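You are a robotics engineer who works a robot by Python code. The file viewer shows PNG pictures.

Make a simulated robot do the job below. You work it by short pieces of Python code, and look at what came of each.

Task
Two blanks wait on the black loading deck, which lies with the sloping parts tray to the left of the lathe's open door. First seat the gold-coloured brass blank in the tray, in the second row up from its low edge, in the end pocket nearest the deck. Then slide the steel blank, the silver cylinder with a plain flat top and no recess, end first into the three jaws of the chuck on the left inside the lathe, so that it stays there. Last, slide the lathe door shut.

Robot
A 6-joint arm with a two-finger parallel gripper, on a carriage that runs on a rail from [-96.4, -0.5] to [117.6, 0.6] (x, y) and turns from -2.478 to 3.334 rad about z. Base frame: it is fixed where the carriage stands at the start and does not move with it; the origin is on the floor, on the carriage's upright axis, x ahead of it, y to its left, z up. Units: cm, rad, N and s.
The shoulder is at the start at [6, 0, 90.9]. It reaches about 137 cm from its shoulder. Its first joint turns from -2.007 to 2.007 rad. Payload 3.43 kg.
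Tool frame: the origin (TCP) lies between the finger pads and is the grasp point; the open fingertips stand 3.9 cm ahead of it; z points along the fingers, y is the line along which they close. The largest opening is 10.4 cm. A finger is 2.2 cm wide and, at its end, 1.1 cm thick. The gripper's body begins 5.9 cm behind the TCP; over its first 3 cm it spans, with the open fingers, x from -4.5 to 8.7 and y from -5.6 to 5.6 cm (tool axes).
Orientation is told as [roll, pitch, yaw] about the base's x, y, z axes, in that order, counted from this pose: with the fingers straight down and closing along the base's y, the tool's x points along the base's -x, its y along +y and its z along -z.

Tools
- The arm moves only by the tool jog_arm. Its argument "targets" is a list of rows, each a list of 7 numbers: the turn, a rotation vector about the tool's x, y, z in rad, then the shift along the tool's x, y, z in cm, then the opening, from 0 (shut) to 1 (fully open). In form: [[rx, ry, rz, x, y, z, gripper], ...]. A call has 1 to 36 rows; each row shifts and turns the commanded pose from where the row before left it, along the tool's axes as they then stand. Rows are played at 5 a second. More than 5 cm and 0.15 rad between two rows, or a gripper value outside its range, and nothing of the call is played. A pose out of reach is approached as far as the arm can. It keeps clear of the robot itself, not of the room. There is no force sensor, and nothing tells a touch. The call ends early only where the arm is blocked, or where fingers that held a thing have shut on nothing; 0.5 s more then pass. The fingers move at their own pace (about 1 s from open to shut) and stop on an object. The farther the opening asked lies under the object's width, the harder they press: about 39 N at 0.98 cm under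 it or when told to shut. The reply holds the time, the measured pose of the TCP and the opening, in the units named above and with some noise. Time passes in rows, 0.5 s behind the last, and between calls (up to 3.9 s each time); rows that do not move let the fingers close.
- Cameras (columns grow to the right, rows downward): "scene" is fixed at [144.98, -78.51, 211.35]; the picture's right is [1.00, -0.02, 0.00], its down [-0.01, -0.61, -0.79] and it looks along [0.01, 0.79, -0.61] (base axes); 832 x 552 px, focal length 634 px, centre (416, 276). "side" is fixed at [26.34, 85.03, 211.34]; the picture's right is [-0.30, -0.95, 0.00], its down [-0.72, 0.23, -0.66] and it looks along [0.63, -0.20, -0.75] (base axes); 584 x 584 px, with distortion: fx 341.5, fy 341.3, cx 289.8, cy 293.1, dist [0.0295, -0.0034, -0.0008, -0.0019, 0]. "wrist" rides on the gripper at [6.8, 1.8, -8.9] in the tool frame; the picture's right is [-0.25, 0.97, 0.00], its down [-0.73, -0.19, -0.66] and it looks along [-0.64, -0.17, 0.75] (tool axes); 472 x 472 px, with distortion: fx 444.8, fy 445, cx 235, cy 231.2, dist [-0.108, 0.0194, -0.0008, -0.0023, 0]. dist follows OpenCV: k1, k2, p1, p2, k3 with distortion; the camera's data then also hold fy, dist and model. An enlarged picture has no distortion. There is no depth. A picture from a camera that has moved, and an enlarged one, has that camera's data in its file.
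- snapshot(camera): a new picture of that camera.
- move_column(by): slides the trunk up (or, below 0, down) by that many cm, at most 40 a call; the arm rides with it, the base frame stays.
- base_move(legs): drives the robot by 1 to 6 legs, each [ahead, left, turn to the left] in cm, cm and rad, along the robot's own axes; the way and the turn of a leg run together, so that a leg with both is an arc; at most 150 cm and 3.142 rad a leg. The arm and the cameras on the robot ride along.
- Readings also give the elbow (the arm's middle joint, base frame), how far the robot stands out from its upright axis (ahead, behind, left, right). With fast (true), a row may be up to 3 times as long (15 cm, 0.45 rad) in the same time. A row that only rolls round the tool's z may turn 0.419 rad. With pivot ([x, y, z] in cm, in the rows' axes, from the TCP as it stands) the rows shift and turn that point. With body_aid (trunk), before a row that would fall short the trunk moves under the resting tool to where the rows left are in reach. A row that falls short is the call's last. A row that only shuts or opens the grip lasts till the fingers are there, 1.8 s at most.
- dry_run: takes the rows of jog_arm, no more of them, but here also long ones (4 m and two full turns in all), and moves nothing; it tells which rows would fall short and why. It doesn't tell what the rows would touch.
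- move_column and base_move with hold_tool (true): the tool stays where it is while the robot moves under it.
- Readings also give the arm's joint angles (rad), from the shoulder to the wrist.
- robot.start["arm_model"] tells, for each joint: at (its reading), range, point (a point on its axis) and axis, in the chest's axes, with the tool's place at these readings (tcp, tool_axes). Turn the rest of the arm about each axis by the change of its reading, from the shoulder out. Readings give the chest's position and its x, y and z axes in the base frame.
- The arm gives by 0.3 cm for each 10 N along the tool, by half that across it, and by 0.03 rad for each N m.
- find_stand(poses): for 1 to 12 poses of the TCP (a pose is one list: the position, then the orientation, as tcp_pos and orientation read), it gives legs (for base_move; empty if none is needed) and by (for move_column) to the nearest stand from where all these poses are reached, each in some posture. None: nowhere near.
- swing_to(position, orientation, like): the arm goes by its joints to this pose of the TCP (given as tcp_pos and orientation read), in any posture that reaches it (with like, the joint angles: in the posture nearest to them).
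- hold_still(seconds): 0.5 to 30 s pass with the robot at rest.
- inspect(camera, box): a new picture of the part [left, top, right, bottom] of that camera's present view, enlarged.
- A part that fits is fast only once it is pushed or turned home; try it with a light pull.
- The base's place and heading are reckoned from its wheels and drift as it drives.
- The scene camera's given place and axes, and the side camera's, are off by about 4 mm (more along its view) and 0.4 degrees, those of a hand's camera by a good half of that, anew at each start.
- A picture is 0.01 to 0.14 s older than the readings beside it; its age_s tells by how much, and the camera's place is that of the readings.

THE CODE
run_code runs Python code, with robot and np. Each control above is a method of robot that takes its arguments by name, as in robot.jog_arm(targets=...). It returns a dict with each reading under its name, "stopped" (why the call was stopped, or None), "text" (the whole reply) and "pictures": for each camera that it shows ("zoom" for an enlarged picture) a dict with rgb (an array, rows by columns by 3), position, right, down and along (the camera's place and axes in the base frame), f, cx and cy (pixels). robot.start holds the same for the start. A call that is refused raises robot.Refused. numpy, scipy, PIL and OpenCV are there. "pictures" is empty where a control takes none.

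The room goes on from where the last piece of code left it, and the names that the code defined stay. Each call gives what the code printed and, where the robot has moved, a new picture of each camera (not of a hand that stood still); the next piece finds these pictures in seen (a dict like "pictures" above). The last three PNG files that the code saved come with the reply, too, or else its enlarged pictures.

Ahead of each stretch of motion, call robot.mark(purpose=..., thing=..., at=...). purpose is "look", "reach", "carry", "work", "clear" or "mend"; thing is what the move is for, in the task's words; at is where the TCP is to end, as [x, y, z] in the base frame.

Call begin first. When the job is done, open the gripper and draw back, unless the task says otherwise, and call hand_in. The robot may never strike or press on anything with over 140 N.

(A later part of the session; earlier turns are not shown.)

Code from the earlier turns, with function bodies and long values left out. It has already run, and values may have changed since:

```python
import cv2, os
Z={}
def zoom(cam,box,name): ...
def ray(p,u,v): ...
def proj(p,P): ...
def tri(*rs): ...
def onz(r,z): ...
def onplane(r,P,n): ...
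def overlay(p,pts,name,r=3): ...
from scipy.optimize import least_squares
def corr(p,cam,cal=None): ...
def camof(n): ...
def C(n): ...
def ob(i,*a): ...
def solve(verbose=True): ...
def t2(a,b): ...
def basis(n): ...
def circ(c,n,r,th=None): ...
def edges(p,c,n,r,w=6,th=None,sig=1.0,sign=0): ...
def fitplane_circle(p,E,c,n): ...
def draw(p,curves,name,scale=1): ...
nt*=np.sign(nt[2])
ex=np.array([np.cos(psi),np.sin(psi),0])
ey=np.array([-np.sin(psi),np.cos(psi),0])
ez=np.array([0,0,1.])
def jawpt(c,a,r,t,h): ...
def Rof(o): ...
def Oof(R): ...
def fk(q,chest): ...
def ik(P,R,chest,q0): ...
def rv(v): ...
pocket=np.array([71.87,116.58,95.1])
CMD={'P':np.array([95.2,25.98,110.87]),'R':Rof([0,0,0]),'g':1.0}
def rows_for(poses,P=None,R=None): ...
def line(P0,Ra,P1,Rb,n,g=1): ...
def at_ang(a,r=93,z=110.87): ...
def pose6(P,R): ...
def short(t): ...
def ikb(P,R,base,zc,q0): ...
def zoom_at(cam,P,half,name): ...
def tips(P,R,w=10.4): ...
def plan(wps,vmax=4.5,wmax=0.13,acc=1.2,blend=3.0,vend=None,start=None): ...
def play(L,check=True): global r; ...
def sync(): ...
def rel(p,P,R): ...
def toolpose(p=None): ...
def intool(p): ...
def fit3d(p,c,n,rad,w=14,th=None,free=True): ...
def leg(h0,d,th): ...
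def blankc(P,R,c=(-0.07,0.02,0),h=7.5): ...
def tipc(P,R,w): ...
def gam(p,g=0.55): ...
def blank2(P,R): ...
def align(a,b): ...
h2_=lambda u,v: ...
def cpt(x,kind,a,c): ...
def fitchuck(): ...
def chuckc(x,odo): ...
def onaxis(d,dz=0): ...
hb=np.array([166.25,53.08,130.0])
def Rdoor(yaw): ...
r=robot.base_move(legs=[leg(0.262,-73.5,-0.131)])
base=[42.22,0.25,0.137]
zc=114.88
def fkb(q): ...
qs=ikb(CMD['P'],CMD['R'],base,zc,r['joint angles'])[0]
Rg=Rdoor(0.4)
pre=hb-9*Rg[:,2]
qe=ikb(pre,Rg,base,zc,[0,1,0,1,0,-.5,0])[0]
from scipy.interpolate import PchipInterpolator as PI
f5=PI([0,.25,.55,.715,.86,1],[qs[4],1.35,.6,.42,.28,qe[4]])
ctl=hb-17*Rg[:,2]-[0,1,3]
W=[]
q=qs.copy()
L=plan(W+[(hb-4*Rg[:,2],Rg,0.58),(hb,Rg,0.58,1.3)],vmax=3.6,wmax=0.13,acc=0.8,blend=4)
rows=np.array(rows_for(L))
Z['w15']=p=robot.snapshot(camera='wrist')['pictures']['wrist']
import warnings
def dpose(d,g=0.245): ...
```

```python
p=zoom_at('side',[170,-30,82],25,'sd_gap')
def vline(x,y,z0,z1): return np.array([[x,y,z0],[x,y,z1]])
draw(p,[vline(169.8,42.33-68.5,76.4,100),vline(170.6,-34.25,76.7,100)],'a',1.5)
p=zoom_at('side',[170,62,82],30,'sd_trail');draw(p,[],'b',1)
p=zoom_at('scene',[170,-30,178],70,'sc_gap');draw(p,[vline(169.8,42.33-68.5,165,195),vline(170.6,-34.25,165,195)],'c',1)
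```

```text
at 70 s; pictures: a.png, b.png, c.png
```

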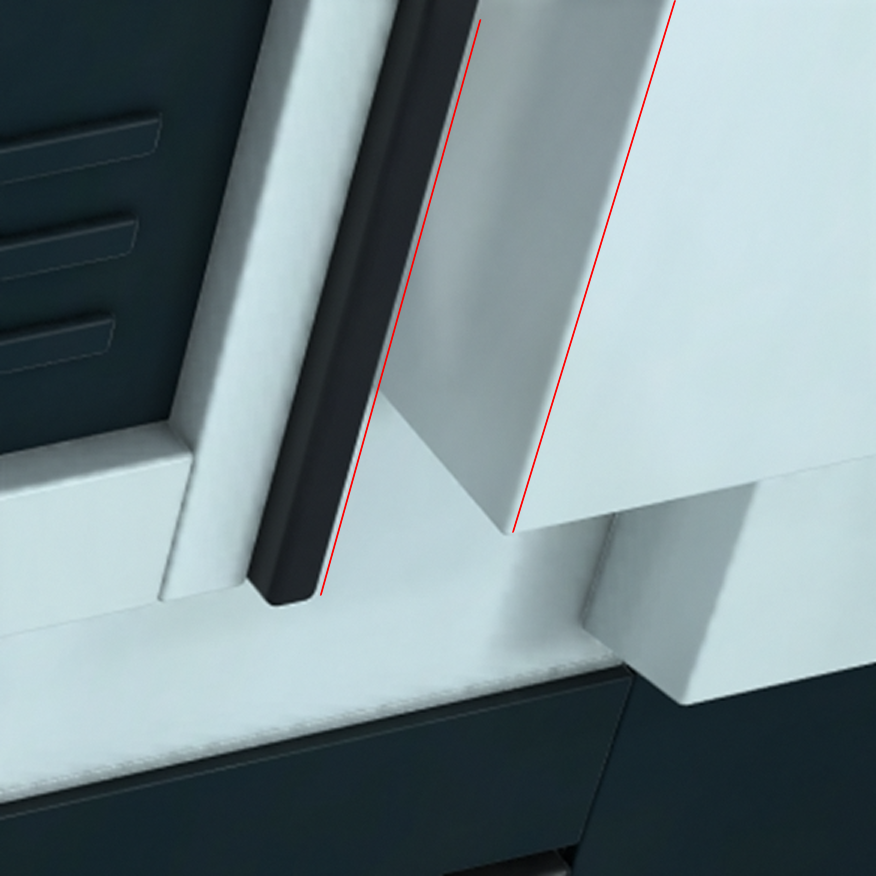

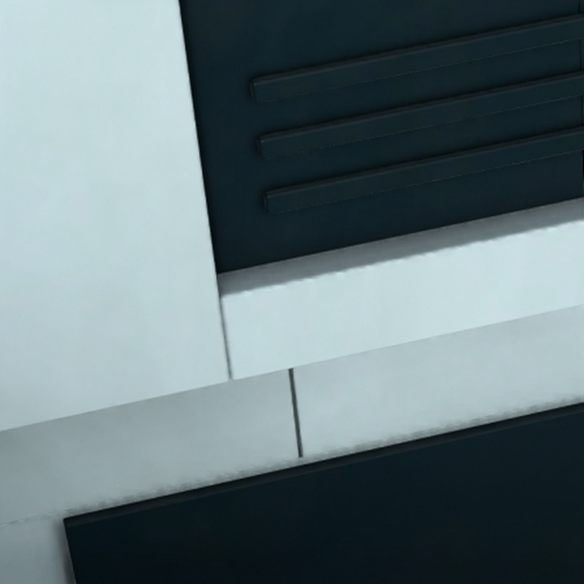

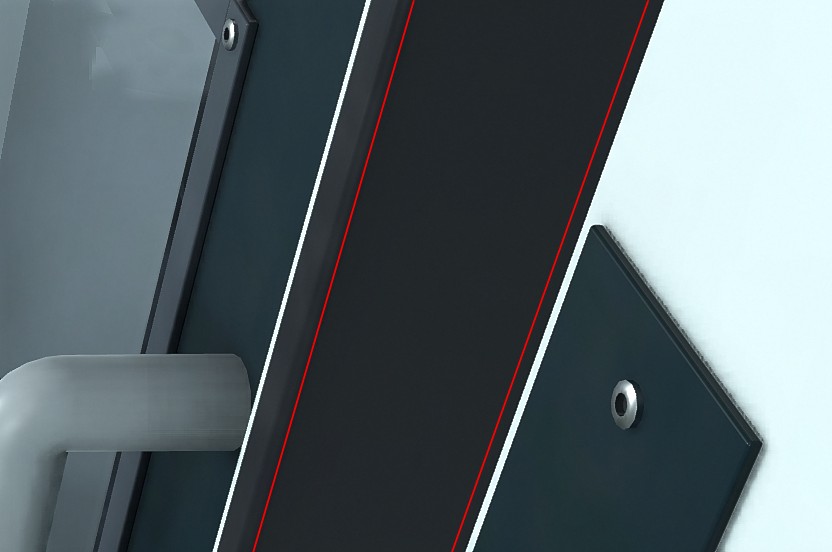

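```python
play(plan([dpose(74.8),(*dpose(76.9),0.45)],vmax=1.3,wmax=0.13,acc=0.3,blend=0))
p=zoom_at('side',[170,-30,82],25,'sd_gap2');draw(p,[vline(170.6,-34.25,76.7,100)],'a',1.5)
```

```text
13 rows; cmd [166.642 -23.819 130.   ] [-0.48  -1.571  0.   ] meas [166.74, -23.26, 129.93] [2.99, -1.571, 2.828] w 3.1 q [0.283, 0.96, 0.0, 1.18, 0.552, -0.644, -0.457] chest [42.15, 0.3, 114.91] t 72.3
at 72 s; pictures: scene, wrist, side, a.png
```

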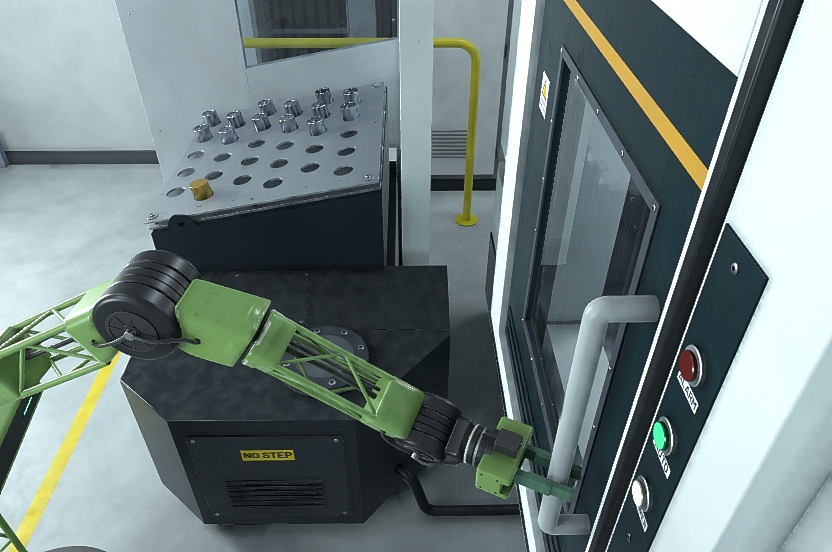

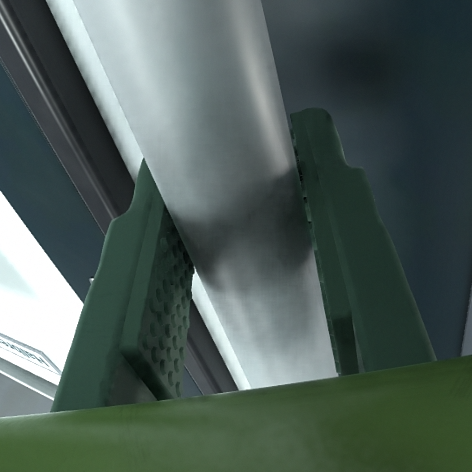

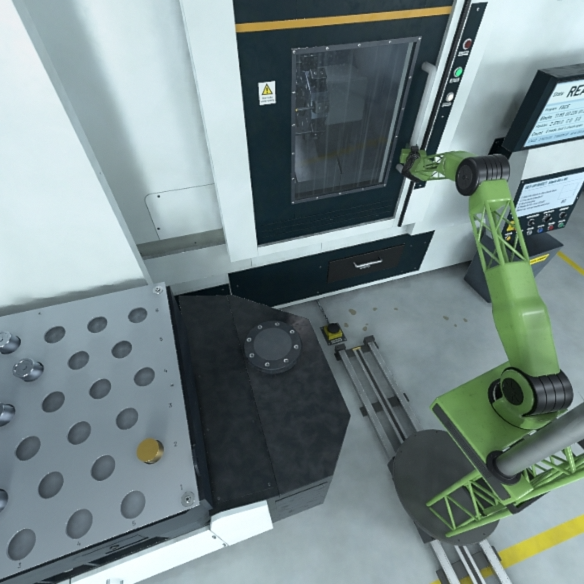

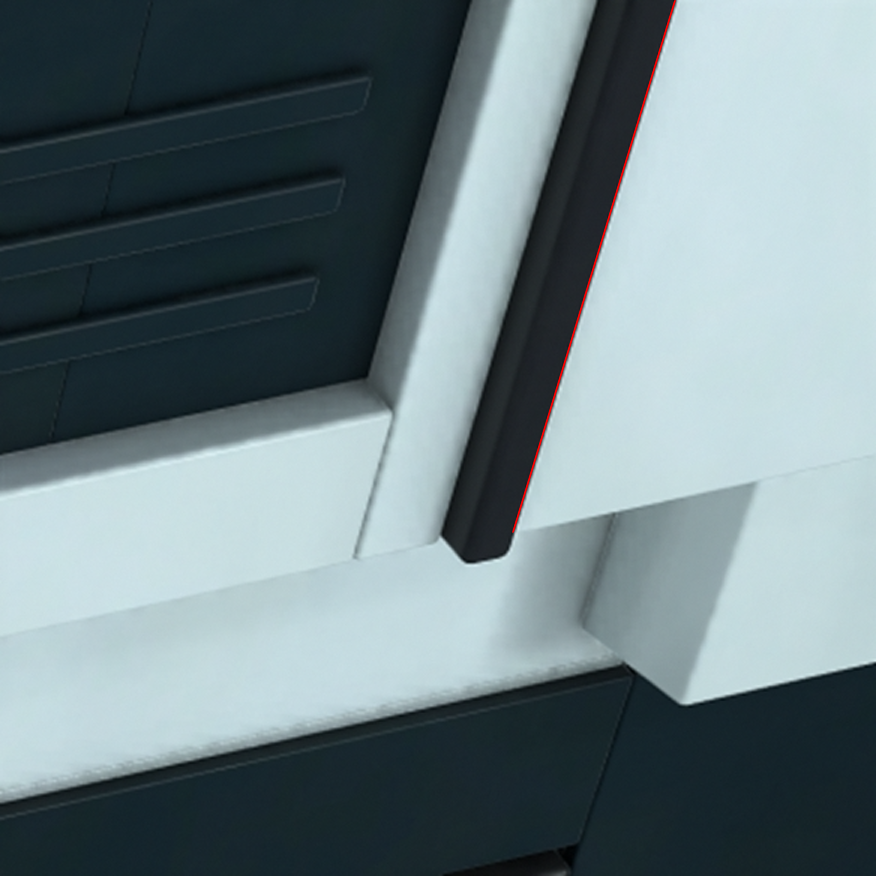

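```python
def doorpic(n):
    Z[n]=robot.inspect(camera='scene',box=[600,170,738,262])['pictures']['zoom'];return Z[n]['rgb']
def doormove(n0,n1):
    a=cv2.cvtColor(Z[n0]['rgb'],cv2.COLOR_RGB2GRAY);b=cv2.cvtColor(Z[n1]['rgb'],cv2.COLOR_RGB2GRAY)
    u,v=328,230;m=cv2.matchTemplate(b,a[v-40:v+40,u-30:u+40],cv2.TM_CCOEFF_NORMED);_,sc_,_,(x,y)=cv2.minMaxLoc(m)
    f=lambda uv:onplane(ray(C(n0),*uv),[172.4,-17,0],ex)
    return f((x+30,y+40))-f((u,v)),sc_
doorpic('sc_d0')
play(plan([dpose(77.45)],vmax=0.25,acc=0.15))
doorpic('sc_d1');print(doormove('sc_d0','sc_d1'))
```

```text
4 rows; cmd [166.645 -24.369 130.   ] [-0.48  -1.571  0.   ] meas [166.74, -23.27, 129.93] [-3.108, -1.571, 2.639] w 3.1 q [0.284, 0.96, 0.0, 1.178, 0.555, -0.644, -0.459] chest [42.26, 0.31, 114.85] t 73.4
(array([0., 0., 0.]), 0.9997931718826294)
at 73 s; pictures: scene, wrist, side, 203_zoom.png, 206_zoom.png
```

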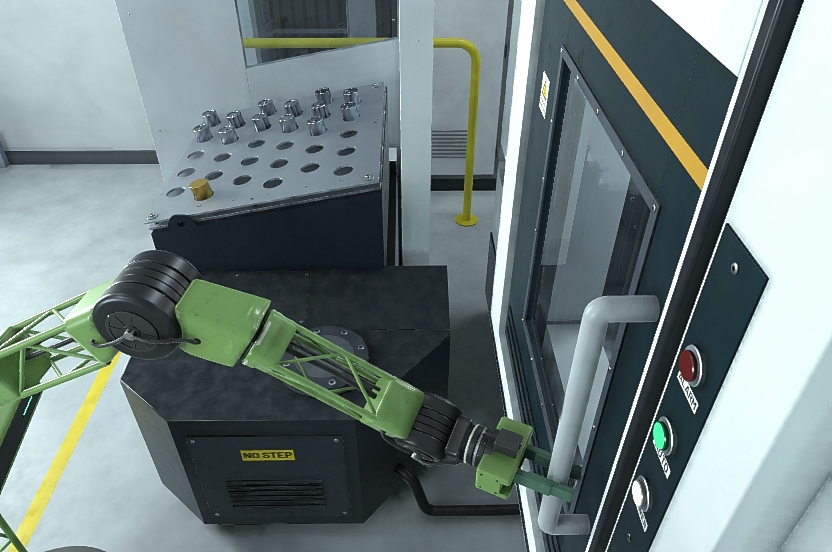

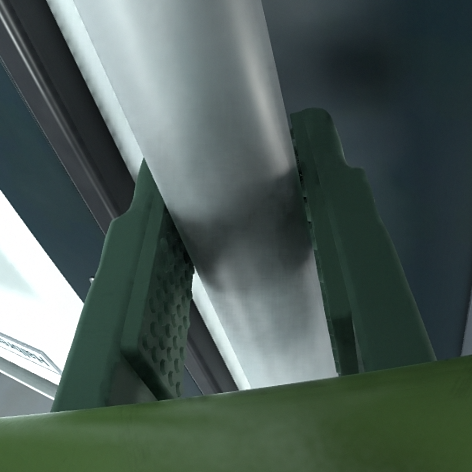

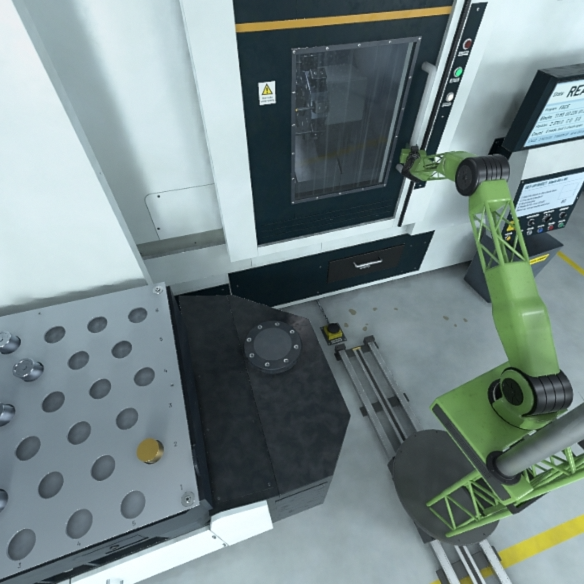

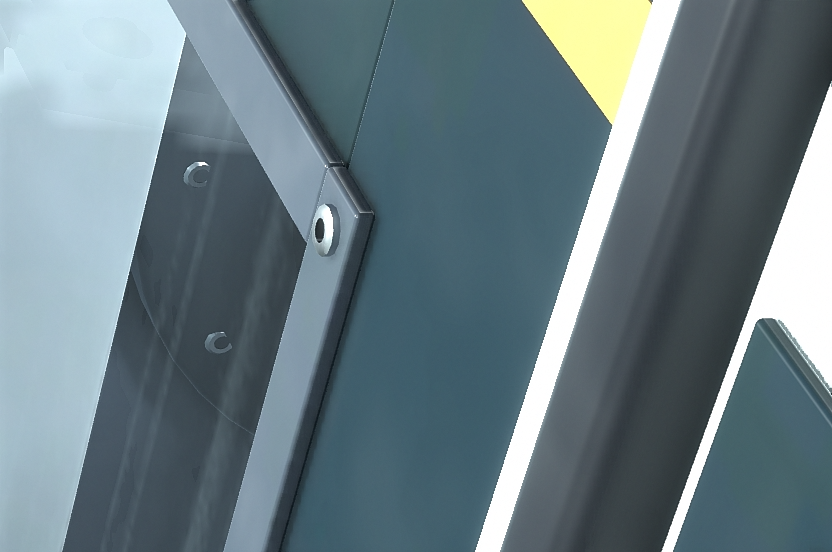

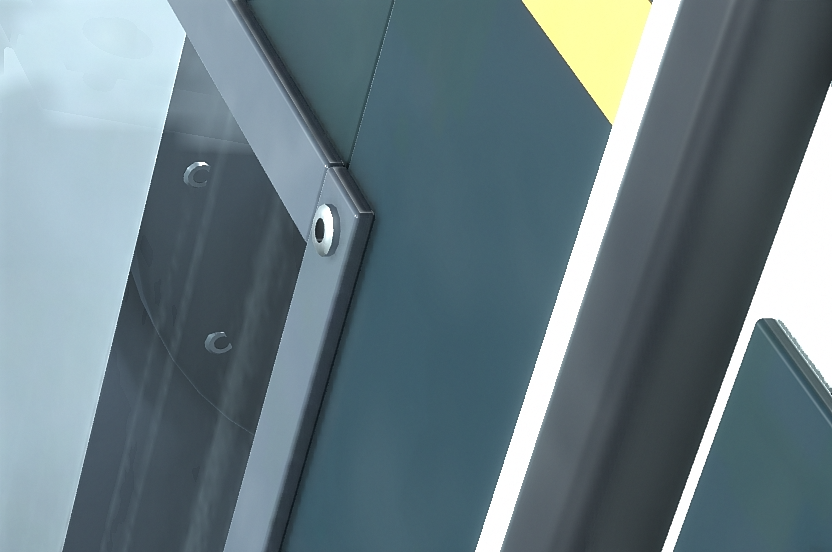

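```python
Pd,Rd,_=dpose(76.45);end=Pd-17*Rd[:,2]
robot.mark(purpose='clear',thing='lathe door',at=[float(v) for v in np.round(end,1)])
L=[dpose(76.9,0.4),dpose(76.55,0.58),dpose(76.45,0.58)]+plan([(Pd-7*Rd[:,2],Rd,0.58),(end,Rd,1.0)],vmax=2.5,acc=0.5,start=dict(P=Pd,R=Rd,g=0.58))
play(L)
doorpic('sc_d2');print(doormove('sc_d0','sc_d2'))
draw(zoom_at('scene',pocket+4*nt,40,'sc_e1'),[],'a',1)
draw(zoom_at('side',[185,5,130],110,'sd_e1'),[],'b',1.3)
```

```text
15 rows; cmd [151.561 -15.519 130.   ] [-0.48  -1.571  0.   ] meas [151.59, -15.62, 129.95] [-2.092, -1.567, 1.611] w 10.3 q [0.216, 0.761, 0.0, 1.667, 0.508, -0.925, -0.326] chest [42.28, 0.23, 114.84] t 76.9
(array([0., 0., 0.]), 0.9996712803840637)
at 77 s; pictures: scene, wrist, side, a.png, b.png
```

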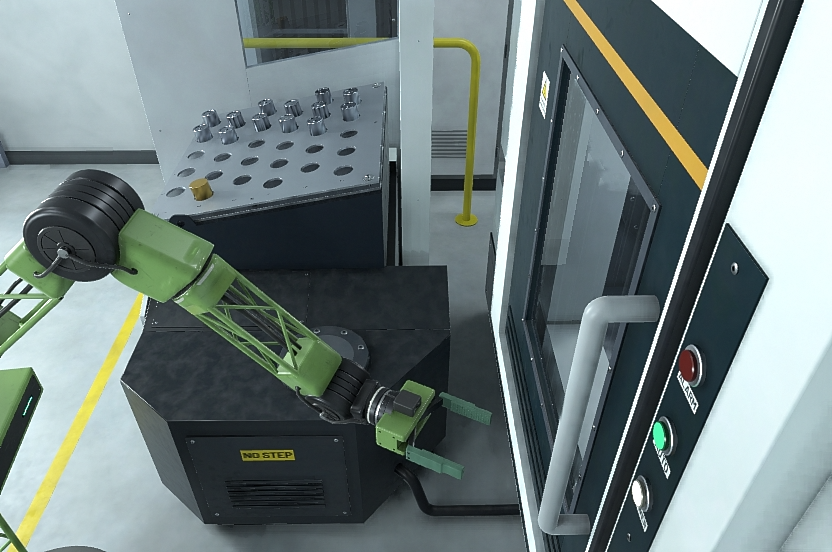

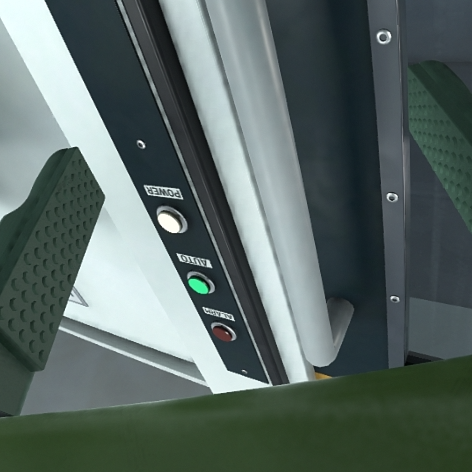

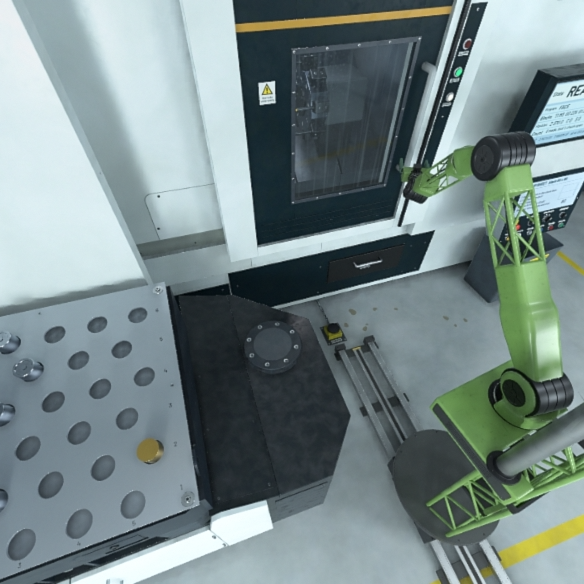

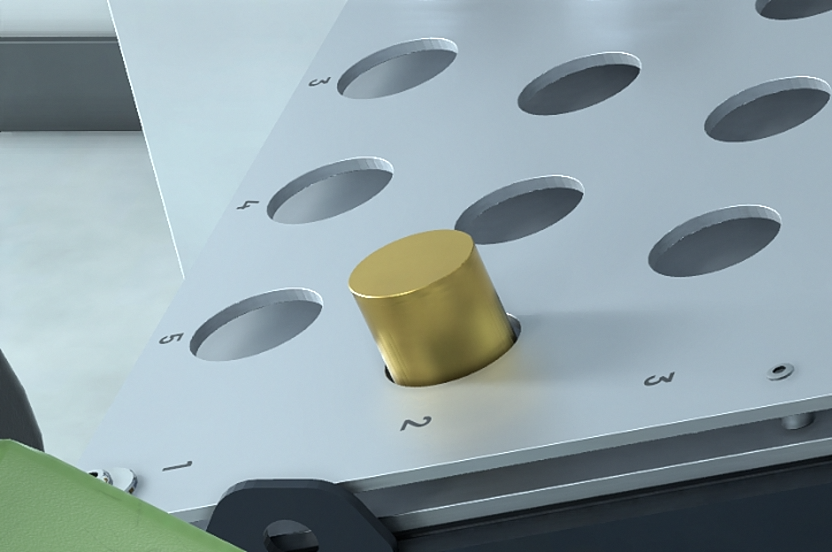

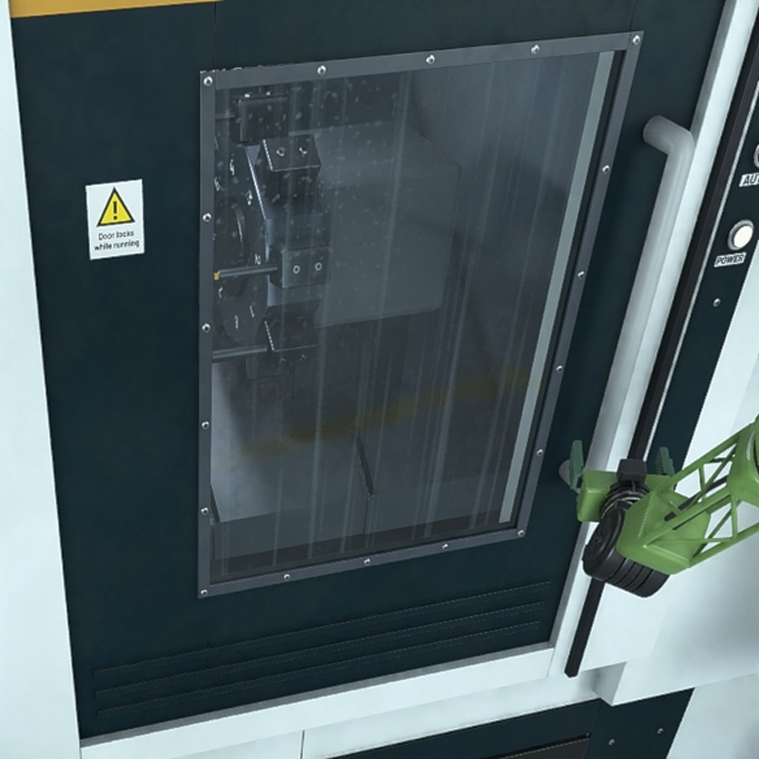

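Request:
hand_in()

```text
Handed in.
```

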